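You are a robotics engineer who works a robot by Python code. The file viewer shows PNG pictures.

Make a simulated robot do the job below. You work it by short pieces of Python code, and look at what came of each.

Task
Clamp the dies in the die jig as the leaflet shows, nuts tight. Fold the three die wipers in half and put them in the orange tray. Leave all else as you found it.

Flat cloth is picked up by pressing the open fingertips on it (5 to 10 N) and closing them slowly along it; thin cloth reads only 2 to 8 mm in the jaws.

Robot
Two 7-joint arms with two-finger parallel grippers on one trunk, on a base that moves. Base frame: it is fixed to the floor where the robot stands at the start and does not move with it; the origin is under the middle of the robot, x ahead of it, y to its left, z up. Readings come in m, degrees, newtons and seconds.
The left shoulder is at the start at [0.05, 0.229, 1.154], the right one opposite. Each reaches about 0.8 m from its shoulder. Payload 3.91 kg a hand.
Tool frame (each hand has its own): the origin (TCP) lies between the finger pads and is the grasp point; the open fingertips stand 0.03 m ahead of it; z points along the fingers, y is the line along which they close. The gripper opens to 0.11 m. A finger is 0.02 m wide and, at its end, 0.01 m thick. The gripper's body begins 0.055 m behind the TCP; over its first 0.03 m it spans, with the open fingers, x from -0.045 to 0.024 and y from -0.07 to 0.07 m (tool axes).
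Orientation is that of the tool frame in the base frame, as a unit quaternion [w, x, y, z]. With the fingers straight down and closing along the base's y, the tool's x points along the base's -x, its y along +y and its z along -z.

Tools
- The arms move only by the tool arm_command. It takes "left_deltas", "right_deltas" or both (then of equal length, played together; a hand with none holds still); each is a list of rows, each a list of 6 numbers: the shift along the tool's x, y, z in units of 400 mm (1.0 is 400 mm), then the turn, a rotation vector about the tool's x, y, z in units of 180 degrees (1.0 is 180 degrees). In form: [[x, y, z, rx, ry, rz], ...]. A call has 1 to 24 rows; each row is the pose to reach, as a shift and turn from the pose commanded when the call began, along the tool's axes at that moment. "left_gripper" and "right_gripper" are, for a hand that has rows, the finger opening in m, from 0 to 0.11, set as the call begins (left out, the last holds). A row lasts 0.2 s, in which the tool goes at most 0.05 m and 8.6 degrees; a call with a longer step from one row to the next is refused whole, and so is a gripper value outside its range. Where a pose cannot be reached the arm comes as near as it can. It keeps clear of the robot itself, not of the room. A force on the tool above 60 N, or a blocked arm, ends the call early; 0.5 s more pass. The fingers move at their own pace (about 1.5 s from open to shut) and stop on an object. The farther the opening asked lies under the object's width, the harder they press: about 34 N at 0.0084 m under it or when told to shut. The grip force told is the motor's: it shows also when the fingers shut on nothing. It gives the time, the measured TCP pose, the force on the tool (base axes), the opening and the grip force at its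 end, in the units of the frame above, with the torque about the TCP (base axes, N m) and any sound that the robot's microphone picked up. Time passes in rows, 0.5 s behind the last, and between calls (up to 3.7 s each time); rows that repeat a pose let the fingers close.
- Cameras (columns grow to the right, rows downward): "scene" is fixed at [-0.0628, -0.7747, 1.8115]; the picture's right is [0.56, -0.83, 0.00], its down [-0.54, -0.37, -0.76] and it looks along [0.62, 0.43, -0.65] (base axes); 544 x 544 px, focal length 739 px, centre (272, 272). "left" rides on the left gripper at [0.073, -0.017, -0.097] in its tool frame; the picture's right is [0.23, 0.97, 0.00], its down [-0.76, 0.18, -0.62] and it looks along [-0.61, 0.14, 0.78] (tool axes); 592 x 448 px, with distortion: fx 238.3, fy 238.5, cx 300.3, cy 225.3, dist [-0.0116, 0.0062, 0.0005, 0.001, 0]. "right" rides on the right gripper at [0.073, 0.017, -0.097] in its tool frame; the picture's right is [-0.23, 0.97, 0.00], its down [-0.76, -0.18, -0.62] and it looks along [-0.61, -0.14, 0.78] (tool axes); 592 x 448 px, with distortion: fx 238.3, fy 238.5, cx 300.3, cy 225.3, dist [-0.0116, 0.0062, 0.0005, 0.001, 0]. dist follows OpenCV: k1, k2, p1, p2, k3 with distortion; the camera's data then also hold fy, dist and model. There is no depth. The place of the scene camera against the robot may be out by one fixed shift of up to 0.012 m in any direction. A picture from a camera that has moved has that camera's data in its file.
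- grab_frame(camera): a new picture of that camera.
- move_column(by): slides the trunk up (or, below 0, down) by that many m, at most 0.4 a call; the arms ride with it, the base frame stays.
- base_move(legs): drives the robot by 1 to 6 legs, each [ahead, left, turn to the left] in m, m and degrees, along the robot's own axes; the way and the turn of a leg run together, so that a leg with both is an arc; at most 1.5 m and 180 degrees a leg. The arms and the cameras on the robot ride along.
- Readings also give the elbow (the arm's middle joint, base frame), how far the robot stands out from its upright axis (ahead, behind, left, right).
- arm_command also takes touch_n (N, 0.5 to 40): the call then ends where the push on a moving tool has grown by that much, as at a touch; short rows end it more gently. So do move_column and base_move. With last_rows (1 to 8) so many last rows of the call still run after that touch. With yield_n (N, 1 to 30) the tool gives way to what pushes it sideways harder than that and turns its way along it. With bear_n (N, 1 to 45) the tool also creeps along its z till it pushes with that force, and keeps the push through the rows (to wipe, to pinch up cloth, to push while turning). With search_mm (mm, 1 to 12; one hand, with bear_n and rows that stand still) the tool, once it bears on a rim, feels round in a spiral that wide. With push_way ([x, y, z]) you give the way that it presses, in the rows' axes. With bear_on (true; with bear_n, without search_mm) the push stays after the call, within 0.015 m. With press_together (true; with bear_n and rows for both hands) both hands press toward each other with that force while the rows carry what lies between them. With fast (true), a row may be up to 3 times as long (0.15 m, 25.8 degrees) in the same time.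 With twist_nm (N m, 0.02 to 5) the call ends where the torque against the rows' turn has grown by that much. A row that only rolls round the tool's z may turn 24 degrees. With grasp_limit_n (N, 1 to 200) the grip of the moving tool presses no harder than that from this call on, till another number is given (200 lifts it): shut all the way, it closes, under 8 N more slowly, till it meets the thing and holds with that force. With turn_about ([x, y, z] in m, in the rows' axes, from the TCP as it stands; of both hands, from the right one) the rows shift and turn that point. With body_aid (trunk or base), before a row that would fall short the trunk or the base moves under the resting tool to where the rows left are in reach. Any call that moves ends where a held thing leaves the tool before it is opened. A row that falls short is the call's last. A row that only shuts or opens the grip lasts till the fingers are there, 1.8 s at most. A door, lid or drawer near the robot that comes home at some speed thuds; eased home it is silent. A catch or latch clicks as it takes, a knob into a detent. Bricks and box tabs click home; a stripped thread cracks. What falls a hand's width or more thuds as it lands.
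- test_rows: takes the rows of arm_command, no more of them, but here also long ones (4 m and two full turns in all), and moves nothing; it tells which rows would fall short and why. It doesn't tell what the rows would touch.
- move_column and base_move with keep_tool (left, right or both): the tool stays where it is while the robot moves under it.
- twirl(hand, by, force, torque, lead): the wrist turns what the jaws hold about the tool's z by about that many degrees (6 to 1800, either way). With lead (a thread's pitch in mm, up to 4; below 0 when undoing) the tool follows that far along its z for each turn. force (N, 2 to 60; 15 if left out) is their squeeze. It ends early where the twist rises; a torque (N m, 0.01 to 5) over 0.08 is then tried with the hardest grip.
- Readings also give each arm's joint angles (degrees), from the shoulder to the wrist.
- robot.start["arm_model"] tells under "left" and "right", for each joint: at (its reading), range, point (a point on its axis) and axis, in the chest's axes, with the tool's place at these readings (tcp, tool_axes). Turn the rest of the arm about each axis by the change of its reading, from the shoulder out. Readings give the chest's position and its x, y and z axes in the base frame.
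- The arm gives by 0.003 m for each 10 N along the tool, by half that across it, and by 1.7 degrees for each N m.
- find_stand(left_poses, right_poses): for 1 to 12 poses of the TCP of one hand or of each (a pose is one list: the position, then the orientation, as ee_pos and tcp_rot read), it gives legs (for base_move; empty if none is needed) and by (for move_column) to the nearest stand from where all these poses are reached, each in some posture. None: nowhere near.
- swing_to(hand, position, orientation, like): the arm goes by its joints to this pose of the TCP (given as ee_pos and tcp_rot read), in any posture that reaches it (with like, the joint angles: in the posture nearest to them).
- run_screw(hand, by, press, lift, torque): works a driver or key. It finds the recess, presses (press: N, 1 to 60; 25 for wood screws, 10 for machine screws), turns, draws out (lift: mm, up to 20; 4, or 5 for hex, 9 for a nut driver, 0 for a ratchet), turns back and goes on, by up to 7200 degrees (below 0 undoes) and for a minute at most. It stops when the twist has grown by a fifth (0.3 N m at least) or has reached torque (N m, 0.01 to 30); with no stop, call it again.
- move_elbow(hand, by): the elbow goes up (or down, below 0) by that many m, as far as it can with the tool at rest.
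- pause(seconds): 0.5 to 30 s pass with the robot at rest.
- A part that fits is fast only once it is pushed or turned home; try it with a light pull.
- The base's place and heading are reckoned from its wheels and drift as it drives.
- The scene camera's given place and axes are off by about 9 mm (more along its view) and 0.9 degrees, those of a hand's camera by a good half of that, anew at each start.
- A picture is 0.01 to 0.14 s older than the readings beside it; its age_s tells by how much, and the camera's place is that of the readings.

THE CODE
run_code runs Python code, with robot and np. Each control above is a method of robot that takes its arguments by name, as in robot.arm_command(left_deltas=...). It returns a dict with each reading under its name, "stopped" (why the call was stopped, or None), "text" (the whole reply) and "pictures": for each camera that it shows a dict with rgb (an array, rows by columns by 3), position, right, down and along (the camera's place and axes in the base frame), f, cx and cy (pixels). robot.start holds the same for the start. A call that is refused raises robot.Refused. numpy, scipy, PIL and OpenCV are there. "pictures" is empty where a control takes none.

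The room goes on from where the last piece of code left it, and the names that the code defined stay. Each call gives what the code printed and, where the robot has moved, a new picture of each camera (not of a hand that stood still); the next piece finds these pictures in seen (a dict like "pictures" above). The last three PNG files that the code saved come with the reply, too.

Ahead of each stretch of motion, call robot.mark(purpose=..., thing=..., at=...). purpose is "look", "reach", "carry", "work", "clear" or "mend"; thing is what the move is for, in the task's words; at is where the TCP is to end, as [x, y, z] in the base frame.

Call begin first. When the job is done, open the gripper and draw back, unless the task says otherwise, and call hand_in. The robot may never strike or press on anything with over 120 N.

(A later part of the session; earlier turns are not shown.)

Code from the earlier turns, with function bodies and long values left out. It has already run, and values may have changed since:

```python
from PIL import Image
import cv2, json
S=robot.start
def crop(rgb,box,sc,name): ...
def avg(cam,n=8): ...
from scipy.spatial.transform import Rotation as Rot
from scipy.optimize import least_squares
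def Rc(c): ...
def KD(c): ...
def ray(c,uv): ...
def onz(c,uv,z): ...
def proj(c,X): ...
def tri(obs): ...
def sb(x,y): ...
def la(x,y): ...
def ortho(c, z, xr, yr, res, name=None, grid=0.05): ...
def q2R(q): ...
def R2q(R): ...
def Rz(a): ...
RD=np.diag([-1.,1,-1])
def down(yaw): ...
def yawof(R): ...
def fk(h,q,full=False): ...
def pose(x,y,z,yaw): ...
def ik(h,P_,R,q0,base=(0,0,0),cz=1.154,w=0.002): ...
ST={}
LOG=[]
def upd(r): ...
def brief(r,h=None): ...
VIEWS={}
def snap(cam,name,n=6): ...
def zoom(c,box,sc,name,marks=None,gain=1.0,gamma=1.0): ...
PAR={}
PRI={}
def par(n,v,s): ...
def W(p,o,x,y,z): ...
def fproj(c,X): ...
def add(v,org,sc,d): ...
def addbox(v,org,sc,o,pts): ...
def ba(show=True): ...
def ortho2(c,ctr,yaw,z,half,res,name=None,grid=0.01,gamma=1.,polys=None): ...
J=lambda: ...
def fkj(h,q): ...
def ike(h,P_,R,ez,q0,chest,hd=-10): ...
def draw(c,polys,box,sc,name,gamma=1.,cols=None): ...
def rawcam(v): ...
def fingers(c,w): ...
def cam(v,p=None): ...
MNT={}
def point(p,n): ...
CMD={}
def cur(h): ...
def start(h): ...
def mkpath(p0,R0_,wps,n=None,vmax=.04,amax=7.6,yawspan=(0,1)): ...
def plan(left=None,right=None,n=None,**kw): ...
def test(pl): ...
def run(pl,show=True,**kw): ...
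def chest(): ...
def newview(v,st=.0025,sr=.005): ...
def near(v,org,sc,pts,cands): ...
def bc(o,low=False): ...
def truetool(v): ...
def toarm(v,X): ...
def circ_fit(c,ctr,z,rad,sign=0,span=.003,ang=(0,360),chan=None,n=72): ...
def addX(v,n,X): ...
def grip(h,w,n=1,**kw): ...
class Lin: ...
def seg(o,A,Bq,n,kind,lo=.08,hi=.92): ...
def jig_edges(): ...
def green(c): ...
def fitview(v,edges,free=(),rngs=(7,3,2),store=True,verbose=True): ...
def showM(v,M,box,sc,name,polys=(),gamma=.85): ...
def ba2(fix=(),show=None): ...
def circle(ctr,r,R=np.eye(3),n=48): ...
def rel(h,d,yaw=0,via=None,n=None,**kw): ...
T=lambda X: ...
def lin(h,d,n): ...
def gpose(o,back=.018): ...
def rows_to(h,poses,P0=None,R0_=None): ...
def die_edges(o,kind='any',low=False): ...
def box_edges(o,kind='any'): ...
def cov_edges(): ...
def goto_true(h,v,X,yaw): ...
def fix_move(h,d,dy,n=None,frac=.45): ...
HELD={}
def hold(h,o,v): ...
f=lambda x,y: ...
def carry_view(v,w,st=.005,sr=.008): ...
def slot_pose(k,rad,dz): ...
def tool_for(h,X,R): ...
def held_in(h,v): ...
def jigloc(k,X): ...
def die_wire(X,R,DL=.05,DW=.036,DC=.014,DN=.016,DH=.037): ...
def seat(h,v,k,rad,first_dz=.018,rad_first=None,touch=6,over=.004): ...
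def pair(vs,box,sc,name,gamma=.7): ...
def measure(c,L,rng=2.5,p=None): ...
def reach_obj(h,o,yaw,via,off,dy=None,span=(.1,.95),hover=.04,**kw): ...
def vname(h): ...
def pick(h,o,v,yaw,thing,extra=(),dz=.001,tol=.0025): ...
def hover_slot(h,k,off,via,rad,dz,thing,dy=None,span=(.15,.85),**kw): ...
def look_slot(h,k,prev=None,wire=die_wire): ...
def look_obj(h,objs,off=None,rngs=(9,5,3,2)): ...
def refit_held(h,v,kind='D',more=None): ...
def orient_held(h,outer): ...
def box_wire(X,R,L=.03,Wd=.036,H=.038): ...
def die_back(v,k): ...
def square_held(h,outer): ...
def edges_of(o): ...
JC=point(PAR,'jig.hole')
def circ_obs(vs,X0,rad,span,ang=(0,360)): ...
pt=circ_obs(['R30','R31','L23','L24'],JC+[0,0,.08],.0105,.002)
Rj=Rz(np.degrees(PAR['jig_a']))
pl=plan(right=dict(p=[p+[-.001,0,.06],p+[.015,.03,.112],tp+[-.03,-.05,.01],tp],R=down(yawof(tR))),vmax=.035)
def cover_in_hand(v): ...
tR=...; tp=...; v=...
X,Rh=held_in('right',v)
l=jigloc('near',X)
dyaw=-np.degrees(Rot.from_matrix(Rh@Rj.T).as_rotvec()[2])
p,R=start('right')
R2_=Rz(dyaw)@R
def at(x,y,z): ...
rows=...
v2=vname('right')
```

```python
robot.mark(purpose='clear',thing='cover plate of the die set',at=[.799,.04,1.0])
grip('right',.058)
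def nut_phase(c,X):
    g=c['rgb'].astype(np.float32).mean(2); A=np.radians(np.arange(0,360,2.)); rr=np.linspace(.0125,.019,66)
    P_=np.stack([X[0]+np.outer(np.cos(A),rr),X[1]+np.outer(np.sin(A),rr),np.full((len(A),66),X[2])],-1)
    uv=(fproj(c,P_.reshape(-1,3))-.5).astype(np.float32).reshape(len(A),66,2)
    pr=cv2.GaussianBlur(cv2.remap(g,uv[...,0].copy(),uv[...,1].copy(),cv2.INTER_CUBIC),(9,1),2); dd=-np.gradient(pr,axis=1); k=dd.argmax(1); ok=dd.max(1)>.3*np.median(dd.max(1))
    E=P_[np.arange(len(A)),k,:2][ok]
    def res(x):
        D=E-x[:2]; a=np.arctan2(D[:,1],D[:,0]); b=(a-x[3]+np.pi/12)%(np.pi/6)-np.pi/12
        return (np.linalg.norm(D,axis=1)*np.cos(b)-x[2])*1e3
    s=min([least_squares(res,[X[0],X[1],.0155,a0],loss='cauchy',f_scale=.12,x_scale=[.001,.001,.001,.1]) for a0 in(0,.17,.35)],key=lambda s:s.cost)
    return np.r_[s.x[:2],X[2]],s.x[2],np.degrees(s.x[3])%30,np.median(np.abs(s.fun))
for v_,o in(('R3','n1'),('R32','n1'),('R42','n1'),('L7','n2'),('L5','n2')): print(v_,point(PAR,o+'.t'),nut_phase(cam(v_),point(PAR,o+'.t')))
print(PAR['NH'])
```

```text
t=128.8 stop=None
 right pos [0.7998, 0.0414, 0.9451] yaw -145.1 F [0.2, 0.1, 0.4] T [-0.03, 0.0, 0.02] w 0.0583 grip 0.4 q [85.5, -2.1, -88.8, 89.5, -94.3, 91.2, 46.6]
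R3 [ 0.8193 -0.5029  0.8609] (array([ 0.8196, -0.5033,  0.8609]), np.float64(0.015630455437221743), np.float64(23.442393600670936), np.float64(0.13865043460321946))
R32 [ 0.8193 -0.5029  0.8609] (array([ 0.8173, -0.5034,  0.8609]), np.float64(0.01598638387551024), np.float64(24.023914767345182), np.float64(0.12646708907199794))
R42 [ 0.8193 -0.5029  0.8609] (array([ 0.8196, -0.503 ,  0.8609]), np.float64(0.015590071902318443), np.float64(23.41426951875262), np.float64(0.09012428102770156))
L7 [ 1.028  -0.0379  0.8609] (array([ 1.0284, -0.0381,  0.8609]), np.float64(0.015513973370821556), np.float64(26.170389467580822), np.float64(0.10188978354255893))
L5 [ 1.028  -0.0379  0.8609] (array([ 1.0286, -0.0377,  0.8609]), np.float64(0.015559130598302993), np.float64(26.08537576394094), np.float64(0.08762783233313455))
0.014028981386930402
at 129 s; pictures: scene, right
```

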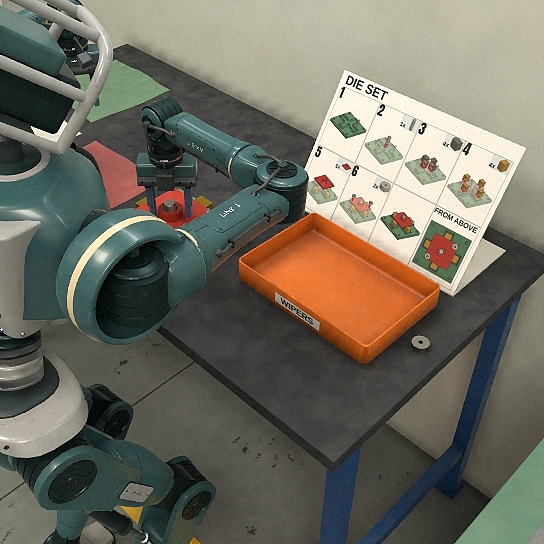

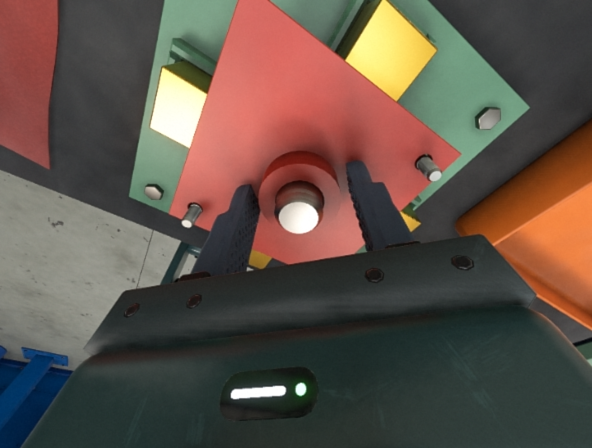

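```python
N1=np.array([.8196,-.5031,.8609]); N2=np.array([1.0285,-.0379,.8609])
offR=np.array([.004,.005,.002]); offL=np.array([.0005,-.0068,.002])
pR,RR=start('right'); pL,RL=start('left')
hR=N1-offR+[0,0,.0185+.04]; hL=N2-offL+[0,0,.0185+.035]
pl=plan(right=dict(p=[pR+[0,0,.05],[.80,-.08,1.005],hR+[0,.04,.06],hR],R=down(-96.6),span=(.15,.85)),
        left=dict(p=[[.99,.17,1.01],hL+[-.003,.02,.045],hL],R=down(56.1)))
t=test(pl); assert 'every row' in t
robot.mark(purpose='reach',thing='nuts',at=[float(x) for x in N2-offL+[0,0,.0185]])
run(pl,left_gripper=.046,right_gripper=.046)
def look_nut(h,N,off,prev=None,jig=False):
    v=vname(h); snap(h,v); newview(v,.003,.004)
    for i in range(3): PAR[f'{v}_vt{i}']=off[i] if prev is None else PAR[f'{prev}_vt{i}']
    if prev:
        for i in range(3): PAR[f'{v}_vr{i}']=PAR[f'{prev}_vr{i}']
    if jig: fitview(v,jig_edges(),rngs=(5,3,2))
    c=cam(v); X=N.copy()
    for it in range(2): X,r_,ph,e=nut_phase(c,X)
    Xh,rh,eh=circ_fit(c,X,X[2],.004,sign=1,span=.0015)
    p,R=truetool(v); print(v,'nut',X,'r',round(r_,5),'phase',round(ph,1),'err',round(e,2),'hole',Xh,round(rh,4),'in tool',R.T@(X-p),'yaw',yawof(R))
    return v,X,r_,ph
vR,XR,rR,phR=look_nut('right',N1,offR); vL,XL,rL,phL=look_nut('left',N2,offL,jig=True)
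```

```text
16 rows: every row is in reach
  left off by [ 0.0005 -0.0001  0.0024]
t=132.7 stop=None
 left pos [1.0285, -0.0312, 0.9148] yaw 55.9 F [0.0, 0.3, -0.4] T [-0.03, 0.02, 0.0] w 0.0475 grip 0.1 q [82.6, 5.8, -84.0, 43.8, -98.6, 88.1, -76.4]
t=132.7 stop=None
 right pos [0.8138, -0.5082, 0.9181] yaw -97.0 F [0.3, -0.1, 0.3] T [0.01, 0.05, 0.0] w 0.0461 grip 0.0 q [78.5, 66.9, -82.7, 84.6, -94.2, 86.5, -75.5]
R59 nut [ 0.8171 -0.5043  0.8609] r 0.01577 phase 23.5 err 0.07 hole [ 0.8171 -0.5042  0.8609] 0.0041 in tool [-0.0009  0.001   0.0592] yaw -97.00280546509657
L60 n 57 med px 0.09 offset [-0.0017 -0.0015 -0.0014] rot deg [-0.1464 -0.14   -0.0685]
L60 nut [ 1.0258 -0.0344  0.8609] r 0.01523 phase 25.9 err 0.05 hole [ 1.0259 -0.0344  0.8609] 0.0041 in tool [0.0017 0.0003 0.0525] yaw 55.87942579938665
at 133 s; pictures: scene, right, left
```

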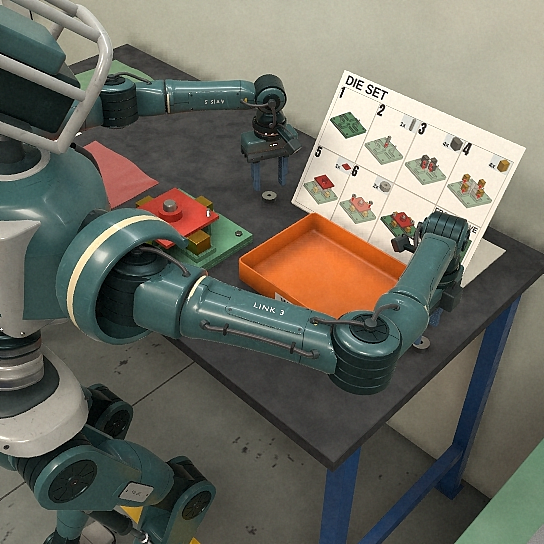

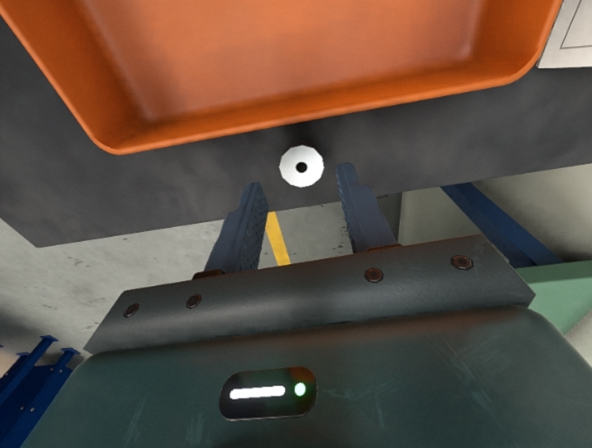

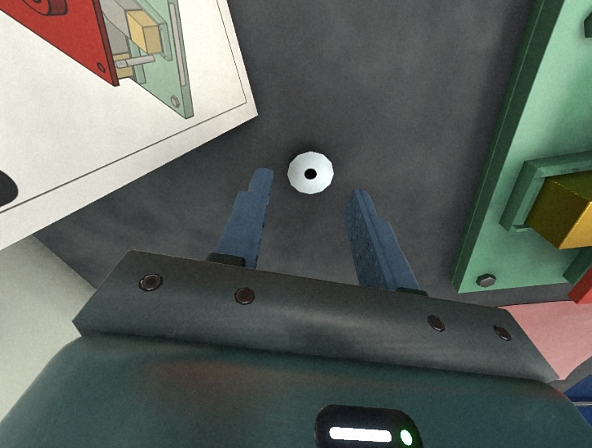

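```python
def toolcam(v):
    c=VIEWS[v]; h=c['cam']; t=cam('T'+h); return dict(t,rgb=c['rgb'])
def nut_in_tool(v,x0=0,z0=.0185,rtrue=.0155):
    """flip the tool frame so that z is up; scale along the ray by the nut's size"""
    t=toolcam(v); R=RD@t['R']; c=dict(t,position=RD@t['position'],R=R,right=R[:,0],down=R[:,1],along=R[:,2])
    X=np.array([-x0,0,-z0])
    for it in range(2): X,r_,ph,e=nut_phase(c,X)
    Xh,rh,eh=circ_fit(c,X,X[2],.004,sign=1,span=.0015)
    Xs=c['position']+(Xh-c['position'])*rtrue/r_
    print(v,'at assumed z',RD@Xh,'r',round(r_,5),'rh',round(rh,5),'phase',round((ph+15)%30-15,1),'by size',RD@Xs); return RD@Xh,RD@Xs,t['position']
pR,RR=start('right'); pL,RL=start('left')
dR=RR@np.array([-.0003,.001,.0395]); dL=RL@np.array([.0004,.0003,.0365])
pl=plan(right=dict(p=[pR+dR*[1,1,.45],pR+dR],R=Rz(.4)@RR),left=dict(p=[pL+dL*[1,1,.45],pL+dL],R=RL),n=4)
run(pl)
wR=vname('right'); snap('right',wR); wL=vname('left'); snap('left',wL)
for v0,v1,z0 in((vR,wR,.059),(vL,wL,.055)):
    a,_,o=nut_in_tool(v0,0,z0); b,_,_=nut_in_tool(v1)
    c0,c1=VIEWS[v0],VIEWS[v1]; T=lambda X:c1['tR'].T@(c0['tp']+c0['tR']@X-c1['tp'])
    A=np.zeros((3,3));bb=np.zeros(3)
    for o_,q_ in((T(o),T(a)),(o,b)):
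        d=(q_-o_)/np.linalg.norm(q_-o_); Mx=np.eye(3)-np.outer(d,d); A+=Mx;bb+=Mx@o_
    print('  two-view',np.linalg.solve(A,bb))
pair([VIEWS[wR],VIEWS[wL]],(230,140,380,260),4,'a.png',gamma=.8)
```

```text
left off by [ 0.0009 -0.0006  0.0018]
  right off by [-0.0022  0.0001  0.0007]
t=133.8 stop=None
 left pos [1.0284, -0.0319, 0.8777] yaw 55.8 F [0.0, 0.3, -0.2] T [-0.03, 0.01, 0.01] w 0.0475 grip 0.0 q [79.4, 4.5, -85.2, 41.0, -99.7, 84.5, -77.7]
t=133.8 stop=None
 right pos [0.8144, -0.5084, 0.8786] yaw -96.3 F [0.1, 0.2, 0.1] T [-0.03, 0.01, 0.01] w 0.0461 grip 0.1 q [74.3, 65.8, -83.8, 82.8, -95.5, 81.2, -76.4]
R59 at assumed z [-0.0007  0.0009  0.059 ] r 0.01573 rh 0.00407 phase 0.3 by size [0.0003 0.0012 0.0566]
R61 at assumed z [0.0003 0.0004 0.0185] r 0.01561 rh 0.0041 phase -0.0 by size [0.0008 0.0006 0.0177]
  two-view [-0.0018 -0.      0.0219]
L60 at assumed z [0.0004 0.0006 0.055 ] r 0.01552 rh 0.00418 phase -0.2 by size [0.0005 0.0006 0.0548]
L62 at assumed z [-0.0003  0.0007  0.0185] r 0.01554 rh 0.00425 phase -0.1 by size [-0.0001  0.0006  0.0182]
  two-view [-0.0005  0.0008  0.0188]
at 134 s; pictures: scene, right, left, a.png
```

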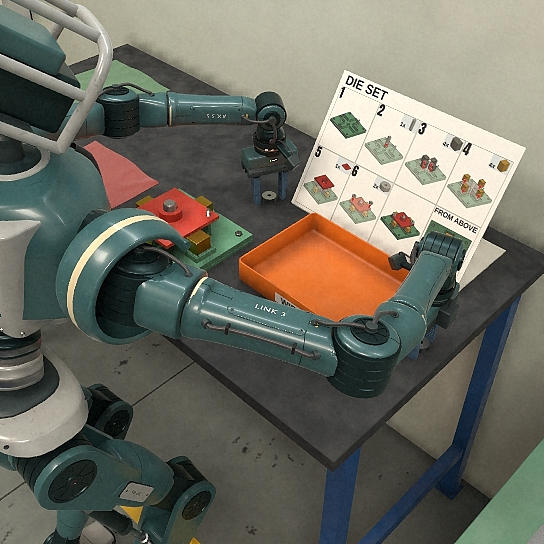

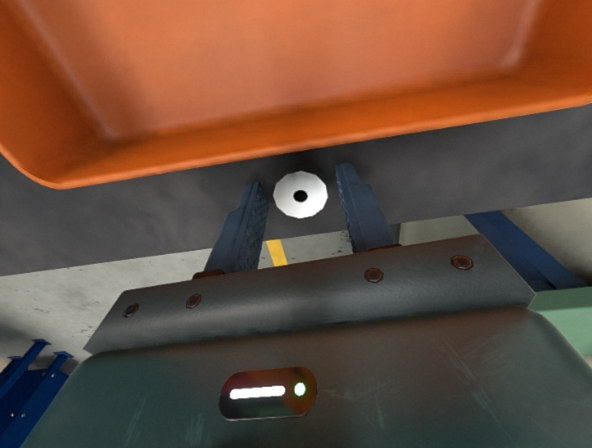

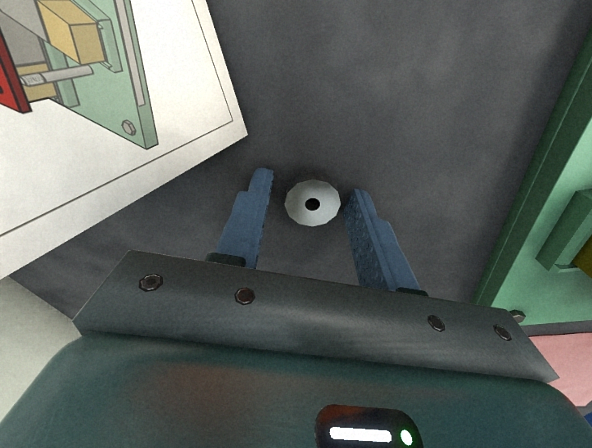

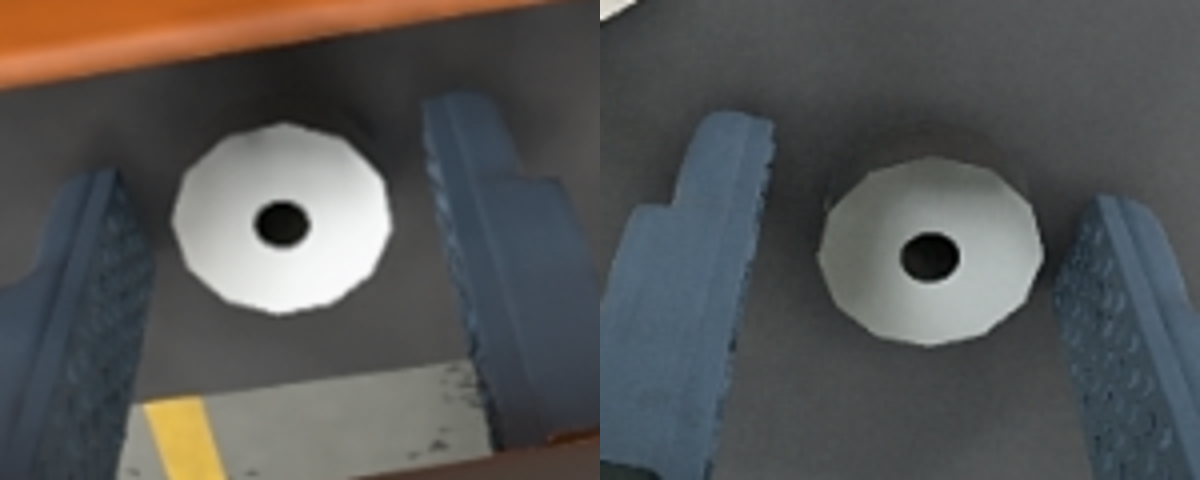

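```python
r=upd(robot.arm_command(left_deltas=[[0]*6],right_deltas=[[0]*6],left_gripper=0,right_gripper=0)); brief(r)
SA=W(PAR,'jig',-.0532,.053,PAR['zj']+.0642); SB=W(PAR,'jig',.0531,-.0531,PAR['zj']+.0642); print(SA,SB)
pR,RR=start('right'); pL,RL=start('left'); offL=np.array([-.0005,-.0025,0])
hL=SA-offL+[0,0,.0335+.011]
pl=plan(left=dict(p=[pL+[-.003,.003,.05],[.95,.02,.99],hL+[.03,0,.028],hL],R=down(80)),right=dict(p=[pR+[0,0,.06],[.83,-.36,.99]],R=RR))
t=test(pl); assert 'every row' in t; print([np.round(a_,3).tolist() for a_,b in pl['left']])
assert .028<ST['left_width']<.033 and .028<ST['right_width']<.033
robot.mark(purpose='carry',thing='nuts',at=[float(x) for x in hL-[0,0,.011]])
run(pl)
v=vname('left'); snap('left',v); newview(v,.003,.005)
def cov_edges_on():
    E=cov_edges()
    for e in E: e.t['zj']=e.t.pop('zt'); e.t['1']=np.tile([0,0,.0403],(len(e.tan),1)); e.o='covj'; e.kind='any'
    return E
for k in 'xya': par('covj_'+k,PAR['jig_'+k],.0007 if k!='a' else .01)
M=fitview(v,jig_edges(),rngs=(8,4,2))
_,nt,_=nut_in_tool(v); p,R=truetool(v); print('nut top rel stud top',p+R@nt-SA)
showM(v,M,(130,20,490,280),3.4,'a.png',polys=[circle(SA,.003),circle(SA-[0,0,.0177],.005)],gamma=.75)
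```

```text
t=134.6 stop=None
 left pos [1.0283, -0.0319, 0.8776] yaw 56.5 F [-0.2, 0.0, -0.1] T [-0.02, 0.02, 0.01] w 0.0299 grip 34.4 q [79.4, 4.5, -85.2, 41.0, -99.7, 84.5, -77.1]
 right pos [0.8144, -0.5085, 0.8788] yaw -96.3 F [0.4, 0.2, 0.4] T [-0.03, 0.02, 0.01] w 0.0299 grip 34.1 q [74.3, 65.8, -83.8, 82.9, -95.5, 81.2, -76.4]
[0.7548 0.1042 0.9292] [ 0.8411 -0.0187  0.9292]
11 rows: every row is in reach
[[1.027, -0.031, 0.897], [1.021, -0.026, 0.937], [0.997, -0.009, 0.966], [0.966, 0.011, 0.985], [0.931, 0.032, 0.993], [0.896, 0.054, 0.996], [0.861, 0.076, 0.999], [0.824, 0.095, 1.001], [0.784, 0.107, 1.002], [0.762, 0.107, 0.984], [0.755, 0.107, 0.974]]
  left off by [0.0009 0.0006 0.0017]
  right off by [-0.0019 -0.0002  0.0006]
t=137.8 stop=None
 left pos [0.7562, 0.1073, 0.9754] yaw 79.9 F [-0.1, 0.3, -1.3] T [-0.03, -0.01, 0.01] w 0.0299 grip 34.1 q [83.3, 50.3, -79.3, 134.2, -89.0, 96.7, -6.6]
t=137.8 stop=None
 right pos [0.8281, -0.3602, 0.9906] yaw -96.6 F [0.1, -0.5, -0.6] T [0.06, 0.01, 0.0] w 0.0299 grip 34.1 q [87.4, 56.8, -81.0, 100.4, -90.3, 96.9, -49.9]
L63 n 56 med px 0.1 offset [-0.0001 -0.0027 -0.0007] rot deg [ 0.0819 -0.1372 -0.0027]
L63 at assumed z [-0.0005 -0.0001  0.0185] r 0.01556 rh 0.00428 phase 0.3 by size [-0.0002 -0.0002  0.018 ]
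nut top rel stud top [0.0016 0.0005 0.0274]
at 138 s; pictures: scene, right, left, a.png
```

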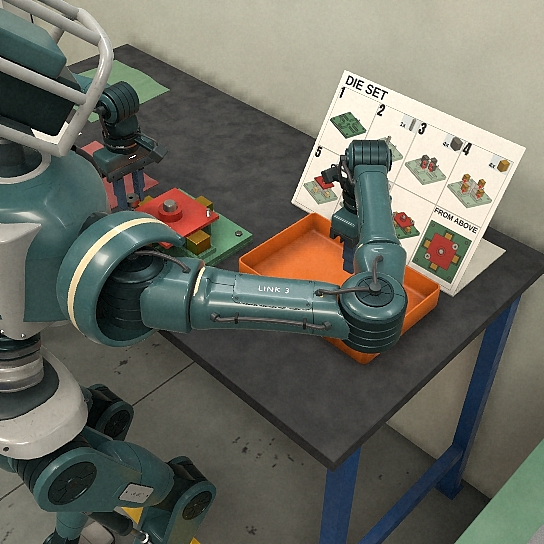

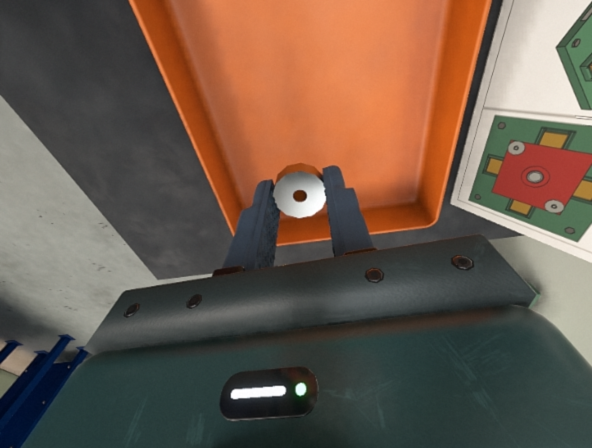

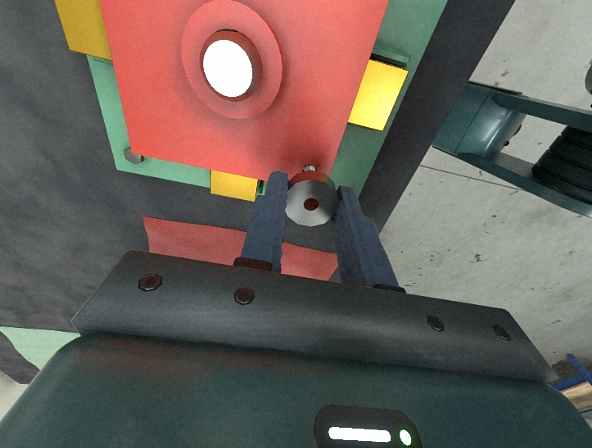

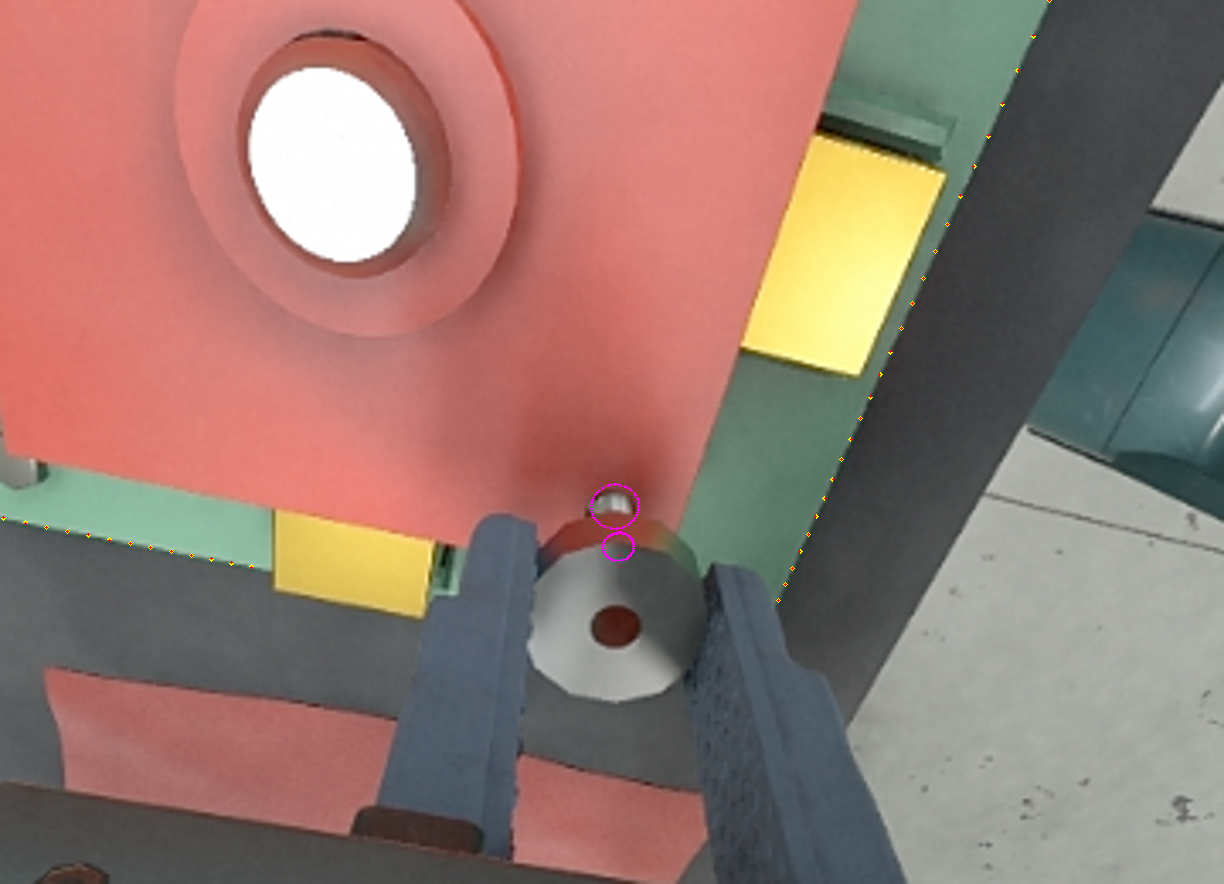

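```python
def cov_edges_on():
    E=cov_edges()
    for e in E: e.t['zj']=e.t.pop('zt'); e.t['1']=np.tile([0,0,.0403],(len(e.tan),1)); e.o='covj'; e.kind='rg'
    return E
_m2=measure
def measure(c,L,rng=2.5,p=None):
    if L.kind=='rg':
        g=c['rgb'].astype(np.float32); d=np.clip(g[...,0]-g[...,1]+100,0,255).astype(np.uint8); c=dict(c,rgb=np.dstack([d,d,d])); L2=L.sub(np.ones(len(L.tan),bool)); L2.kind='bright'
        a,b,n=_m2(c,L2,rng,p); a.kind='rg'; return a,b,n
    return _m2(c,L,rng,p)
# the cover's place on the jig, from the right hand's picture after letting go
VIEWS['R58b']=dict(VIEWS['R58']); newview('R58b',.003,.005)
M=fitview('R58b',jig_edges()+cov_edges_on(),free=('covj_x','covj_y','covj_a'),rngs=(5,3,2),store=False)
print('cover on jig',jigloc('near',W(PAR,'covj',0,0,0))[:2],np.degrees(PAR['covj_a']-PAR['jig_a']))
for k in 'xya': PRI['covj_'+k]=(PAR['covj_'+k],.0003 if k!='a' else .003)
M=fitview(v,jig_edges()+cov_edges_on(),free=('covj_x','covj_y','covj_a'),rngs=(3,2))
p,R=truetool(v); print('nut top rel stud top',p+R@nt-SA,'tilt',R[:,2])
print(circ_fit(cam(v),pt,pt[2],.0105,sign=-1,span=.002),pt)
ortho2(cam(v),SA,0,PAR['zj']+.0465,.012,.00003,'a.png',grid=.002,gamma=.7)
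```

```text
R58b n 109 med px 0.1 offset [ 0.0006  0.0013 -0.0004] rot deg [0.5402 0.0499 0.014 ]
cover on jig [ 0.0007 -0.0003] 0.17754557336899116
L63 n 107 med px 0.17 offset [-0.0002 -0.0038 -0.0012] rot deg [ 0.9259 -0.1694 -0.3074]
nut top rel stud top [ 0.0015 -0.0003  0.027 ] tilt [-0.0003  0.0108 -0.9999]
(array([0.7974, 0.0426, 0.9447]), np.float64(0.010540367313856902), np.float64(0.03840805808152936)) [0.7973 0.0433 0.9447]
at 138 s; pictures: a.png
```

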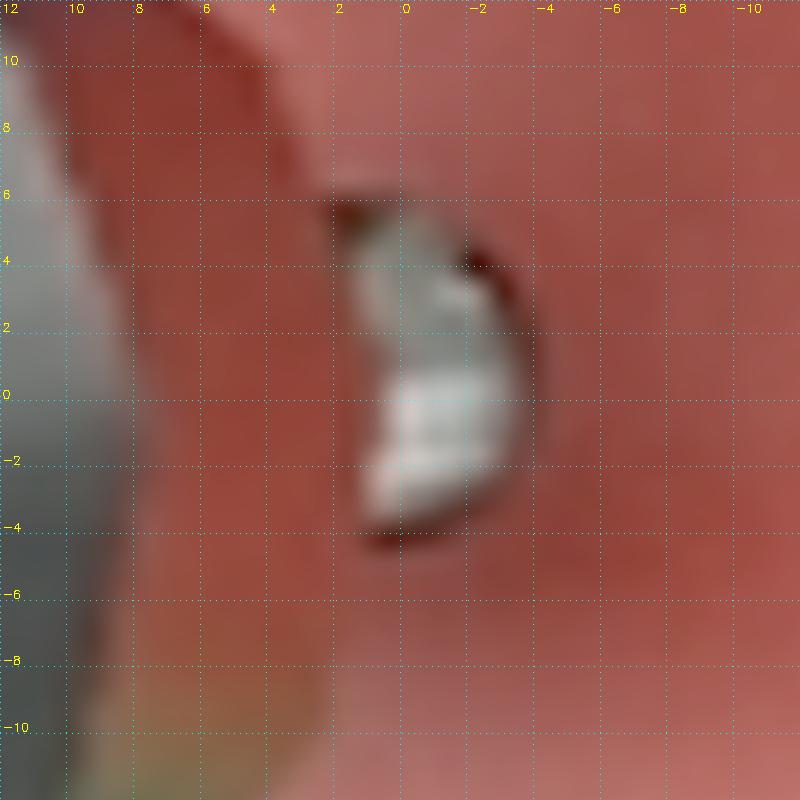

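```python
p,R=start('left'); z_hover=cur('left')[0][2]
rows=[(p+[-.0011,.0003,-dz],R) for dz in(.006,.010,.013,.016,.019,.022)]
r=run({'left':rows},touch_n=4); print('went down',z_hover-cur('left')[0][2])
v2=vname('left'); snap('left',v2); carry_view(v2,v); M=fitview(v2,jig_edges()+cov_edges_on(),rngs=(3,2))
_,nt2,_=nut_in_tool(v2); p,R=truetool(v2); print('nut top rel stud top',p+R@nt2-SA)
zoom(VIEWS[v2],(250,140,375,250),8,'a.png',gamma=.7)
```

```text
t=139.4 stop=None
 left pos [0.7553, 0.1078, 0.9526] yaw 79.9 F [0.0, 0.4, -0.6] T [0.05, -0.05, -0.01] w 0.0292 grip 34.4 q [80.5, 50.5, -81.5, 134.4, -93.4, 94.9, -6.8]
went down 0.022800000000000042
L64 n 100 med px 0.22 offset [-0.0005 -0.0041 -0.0011] rot deg [ 0.7906 -0.2592 -0.223 ]
L64 at assumed z [ 0.0005 -0.0001  0.0185] r 0.0155 rh 0.00414 phase 6.6 by size [ 0.0006 -0.0001  0.0185]
nut top rel stud top [ 0.0001 -0.0008  0.0038]
at 139 s; pictures: scene, left, a.png
```

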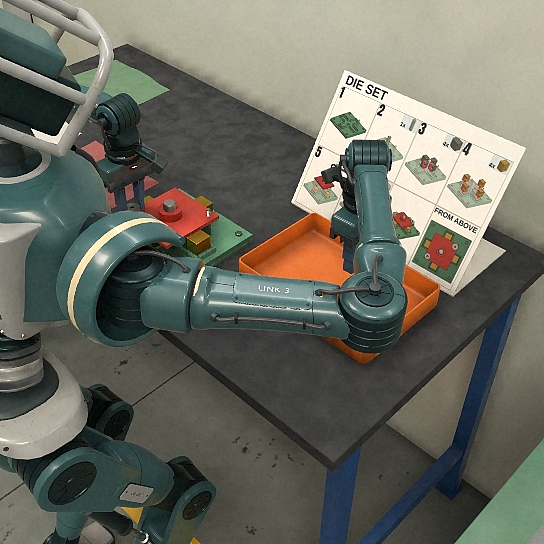

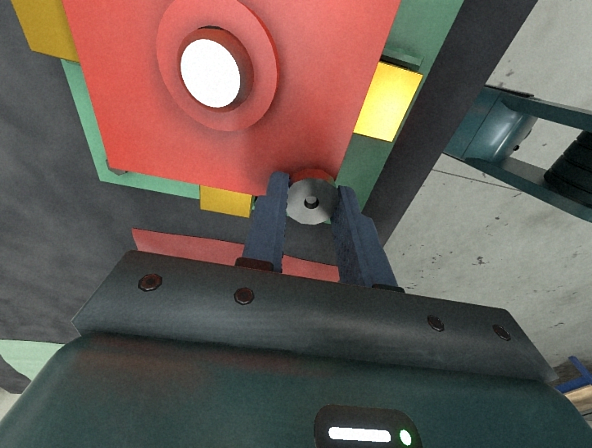

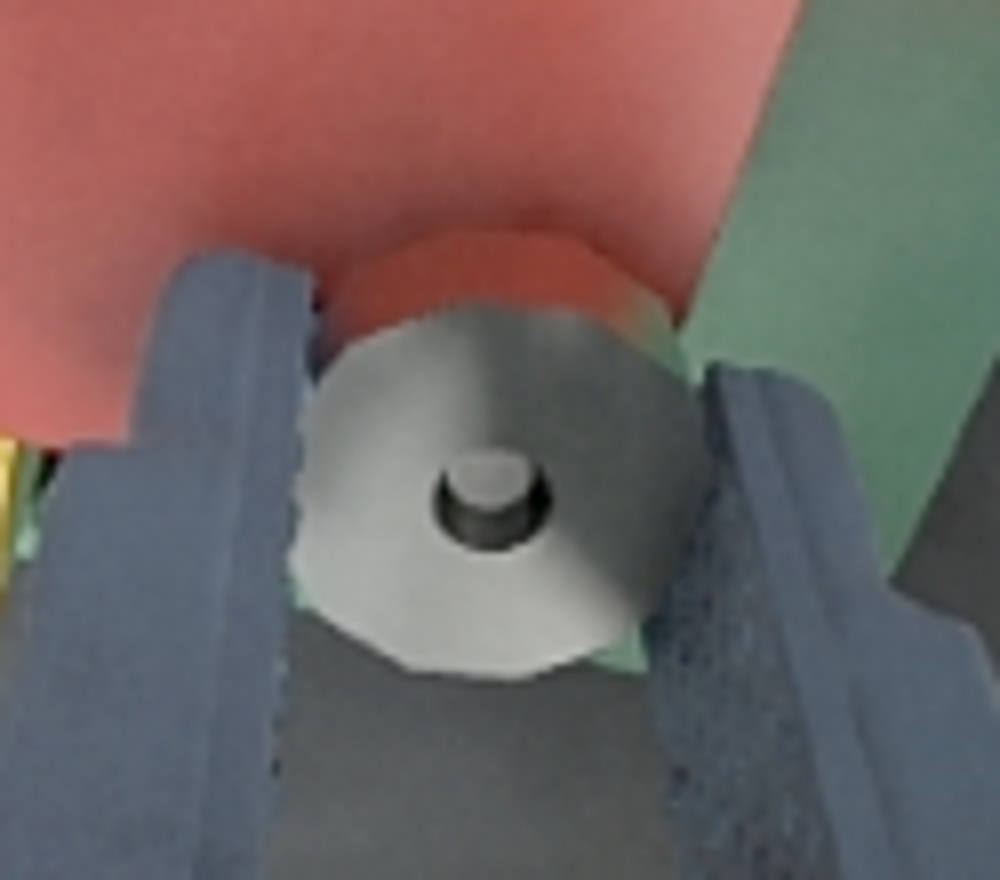

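```python
r=run(lin('left',[0,0,-.009],4),touch_n=4); print('went down',z_hover-cur('left')[0][2])
v3=vname('left'); snap('left',v3); carry_view(v3,v2); M=fitview(v3,jig_edges()+cov_edges_on(),rngs=(3,2))
_,nt2,_=nut_in_tool(v3); p,R=truetool(v3); print('nut top rel stud top',p+R@nt2-SA)
zoom(VIEWS[v3],(250,140,375,250),6,'a.png',gamma=.7)
```

```text
left off by [0.0011 0.0008 0.0099]
t=140.4 stop=stopped in row 2 (left hand): the force on the tool changed by as much as was asked; the commanded pose now lies on the row's line, as far along as the tool got
 left pos [0.7553, 0.1078, 0.9526] yaw 79.9 F [-0.5, 0.2, -0.4] T [0.06, -0.03, 0.01] w 0.0288 grip 34.2 q [80.4, 50.6, -81.4, 134.5, -93.4, 94.9, -6.8]
went down 0.022800000000000042
L65 n 100 med px 0.22 offset [-0.0006 -0.0041 -0.0012] rot deg [ 0.7419 -0.2403 -0.1987]
L65 at assumed z [ 0.0005 -0.0002  0.0185] r 0.01551 rh 0.00417 phase 6.8 by size [ 0.0006 -0.0002  0.0184]
nut top rel stud top [ 0.     -0.0008  0.0038]
at 140 s; pictures: scene, a.png
```

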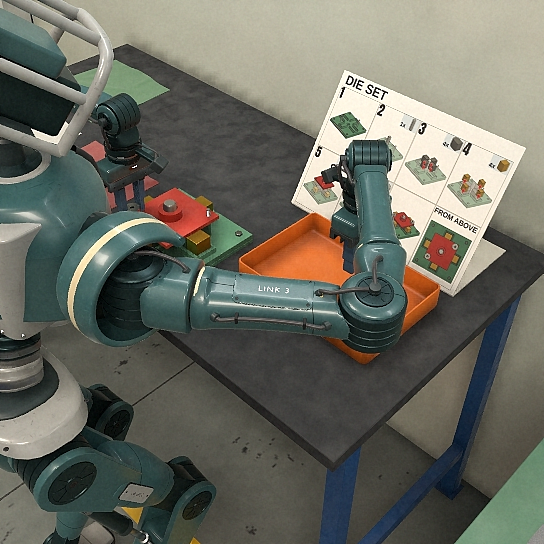

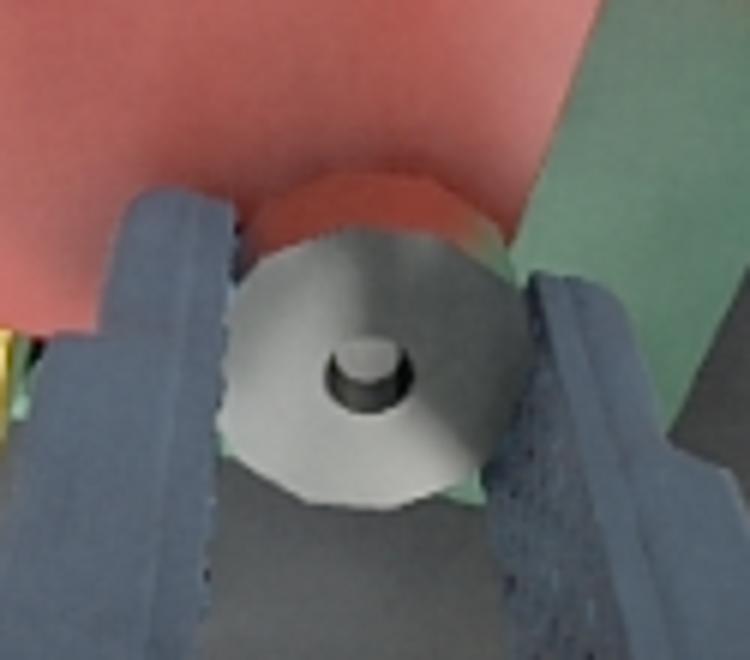

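```python
robot.mark(purpose='work',thing='nuts',at=[.7553,.1078,.946])
r=upd(robot.twirl(hand='left',by=360,force=15,lead=1.25)); CMD['left']=None; LOG.append(r['text']); brief(r,'left')
def extra(r): print([l for l in r['text'].split('\n') if not l.split(':')[0] in r and not l.startswith('at ')], {k:r[k] for k in r if k not in S and k not in('pictures',)})
extra(r)
def nut_state(h,prev,Sx):
    v=vname(h); snap(h,v); carry_view(v,prev)
    for i in range(3): PRI[f'{v}_vr{i}']=(0,.01)
    M=fitview(v,jig_edges()+cov_edges_on(),rngs=(6,3,2),store=False)
    a,nt,_=nut_in_tool(v); p,R=truetool(v); print('nut top rel stud top (by size)',p+R@nt-Sx)
    # nut top height from where its hole's ray passes the stud axis
    c=cam(v); o=c['position']; d=p+R@a-o; s=((Sx-o)[:2]@d[:2])/(d[:2]@d[:2]); print('by ray',o+s*d-Sx)
    zoom(VIEWS[v],(200,100,420,280),5,'a.png',gamma=.7); return v
v4=nut_state('left',v3,SA)
```

```text
t=157.2 stop=None
 left pos [0.7548, 0.1063, 0.9513] yaw 79.6 F [-0.1, 0.3, -0.6] T [-0.03, -0.01, 0.01] w 0.0454 grip 0.0 q [69.3, 48.5, -69.9, 134.6, -97.0, 102.3, -7.5]
[] {'left_mean force': [0.06, 0.39, -0.42], 'right_mean force': [0.16, -0.24, -0.6], 'fingers rolled': 360.0, 'strokes': 4}
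L66 n 103 med px 0.23 offset [-0.0006 -0.0041 -0.0011] rot deg [ 0.619  -0.2938 -0.2443]
L66 at assumed z [-0.0009 -0.0002  0.0185] r 0.01554 rh 0.00431 phase 7.2 by size [-0.0007 -0.0002  0.0182]
nut top rel stud top (by size) [-0.     -0.0012  0.0027]
by ray [-0.0002 -0.      0.0009]
at 157 s; pictures: scene, left, a.png
```

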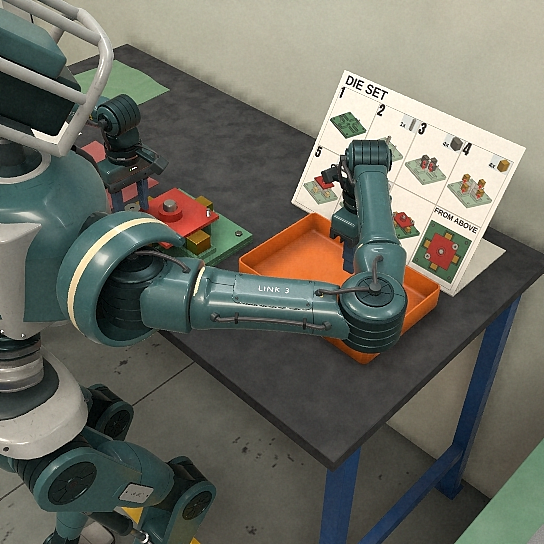

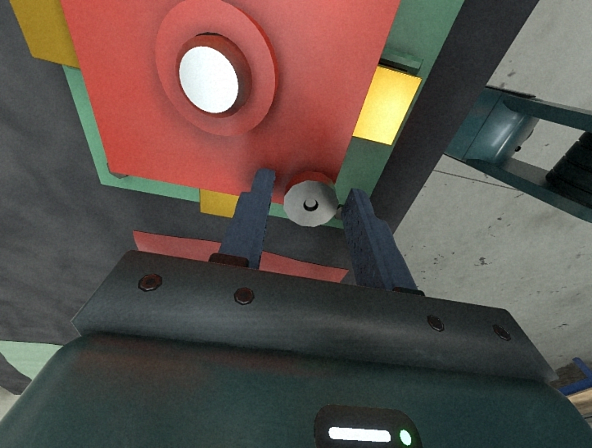

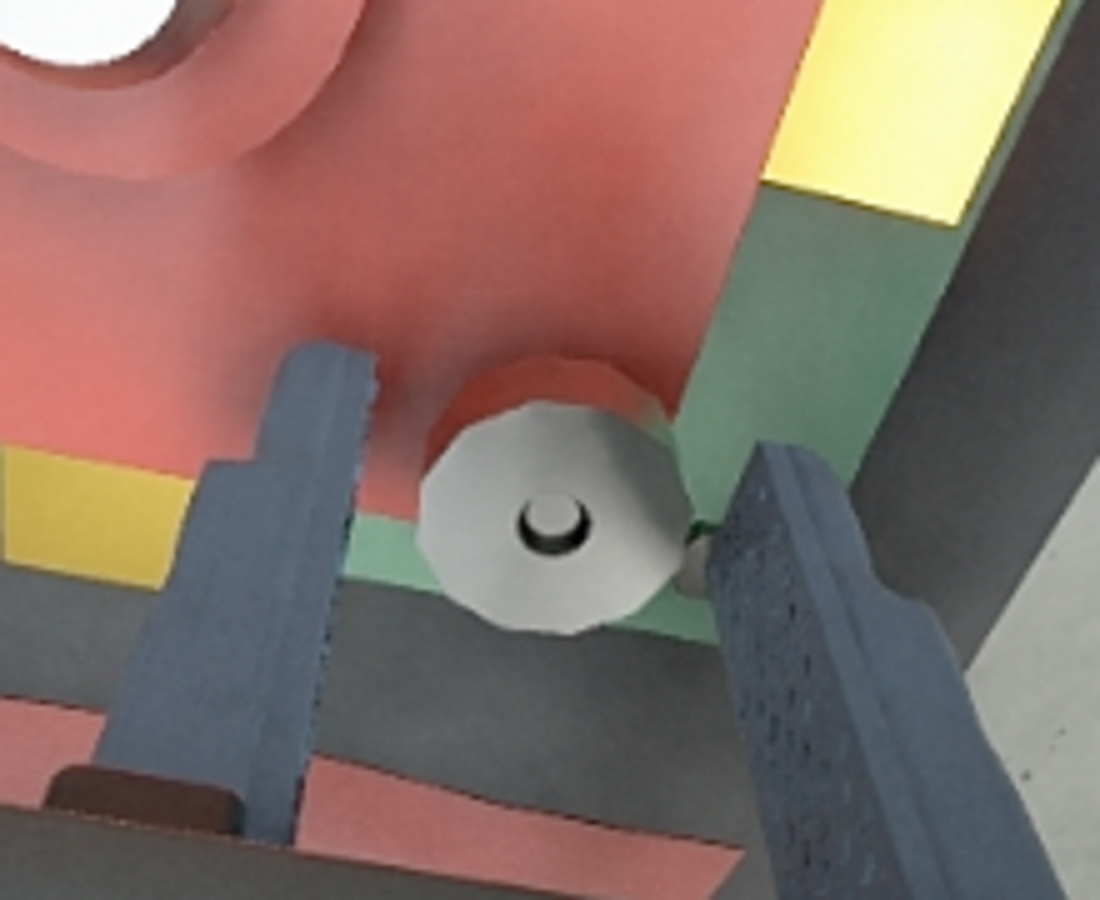

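```python
r=upd(robot.twirl(hand='left',by=1800,force=15,lead=1.25)); CMD['left']=None; LOG.append(r['text']); brief(r,'left'); extra(r)
v5=nut_state('left',v4,SA)
```

```text
t=217.3 stop=it turns too hard, or the strokes slip, at about 0.77 N m
 left pos [0.7549, 0.1066, 0.9483] yaw 66.0 F [-0.4, 0.8, -0.1] T [-0.05, 0.04, 0.01] w 0.0450 grip 0.0 q [61.0, 46.8, -61.6, 134.5, -99.4, 107.1, -22.6]
[] {'left_mean force': [-0.02, 0.74, -0.4], 'right_mean force': [0.19, -0.19, -0.52], 'fingers rolled': 915.0, 'strokes': 12}
L67 n 73 med px 0.19 offset [-0.     -0.0124  0.0075] rot deg [ 0.8204 -0.7788 -0.3239]
L67 at assumed z [-0.0011 -0.0002  0.0185] r 0.01559 rh 0.00426 phase 8.1 by size [-0.0006 -0.0004  0.0179]
nut top rel stud top (by size) [ 0.0008 -0.0095  0.0087]
by ray [ 0.0019 -0.0002 -0.0052]
at 217 s; pictures: scene, left, a.png
```

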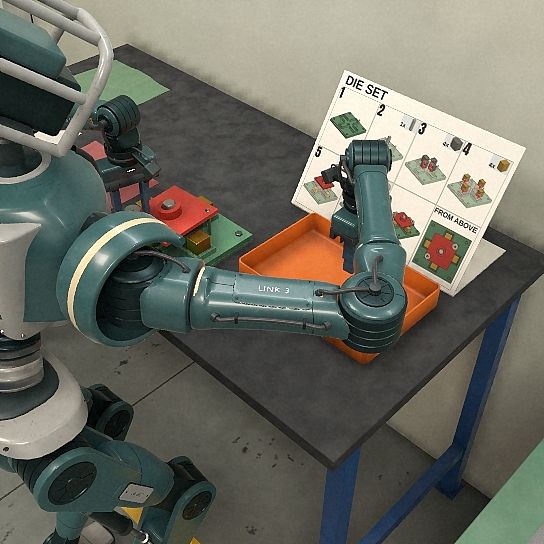

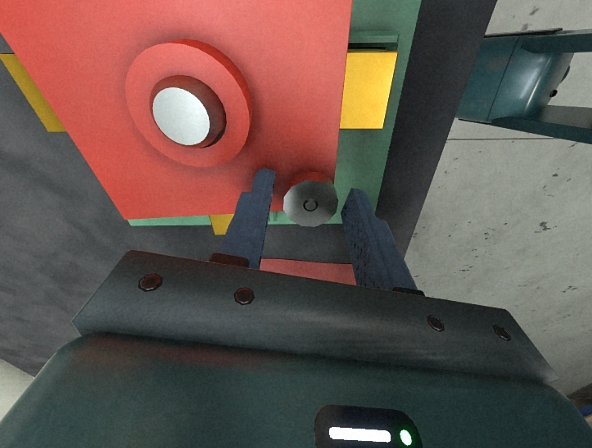

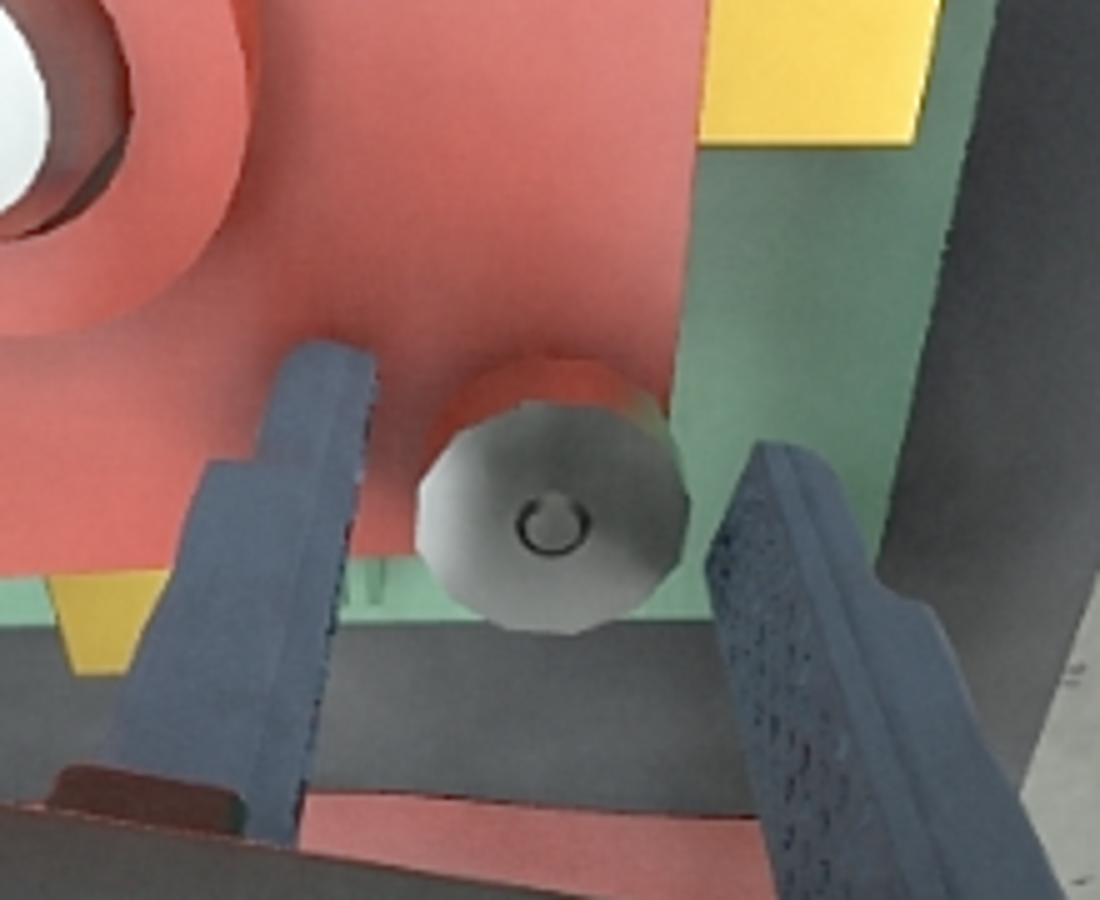

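```python
newview(v5,.001,.004)
for i in range(3): PAR[f'{v5}_vt{i}']=PAR[f'{v4}_vt{i}'];PAR[f'{v5}_vr{i}']=PAR[f'{v4}_vr{i}'];PRI[f'{v5}_vt{i}']=(PAR[f'{v4}_vt{i}'],.0005);PRI[f'{v5}_vr{i}']=(PAR[f'{v4}_vr{i}'],.003)
M=fitview(v5,jig_edges(),rngs=(3,2),store=False)
cv=[W(PAR,'covj',sx*PAR['CH'],sy*PAR['CH'],PAR['zj']+.0464) for sx,sy in((-1,-1),(1,-1),(1,1),(-1,1),(-1,-1))]
showM(v5,M,(0,0,480,280),2.8,'a.png',polys=[cv,circle(pt,.0105),circle(SA,.003),circle(W(PAR,'covj',0,0,PAR['zj']+.0644),.024)])
def flipcam(v):
    t=toolcam(v); R=RD@t['R']; return dict(t,position=RD@t['position'],R=R,right=R[:,0],down=R[:,1],along=R[:,2])
ims=[]
for v_,x0,z0 in(('L63',-.0002,.018),(v5,-.0006,.018)):
    c=flipcam(v_); ims.append(draw(c,[circle([-x0,0,-z0-h_],.016)[18:31] for h_ in(0,.014,.016,.018)],np.array((275,155,345,200)),10,None,gamma=.7,cols=[(255,0,255),(255,255,0),(0,255,255),(0,255,0)]))
Image.fromarray(np.hstack(ims)).save('b.png')
```

```text
L67 n 48 med px 0.1 offset [-0.001  -0.0038 -0.0006] rot deg [ 0.0922 -0.3892 -0.1497]
at 217 s; pictures: a.png, b.png
```

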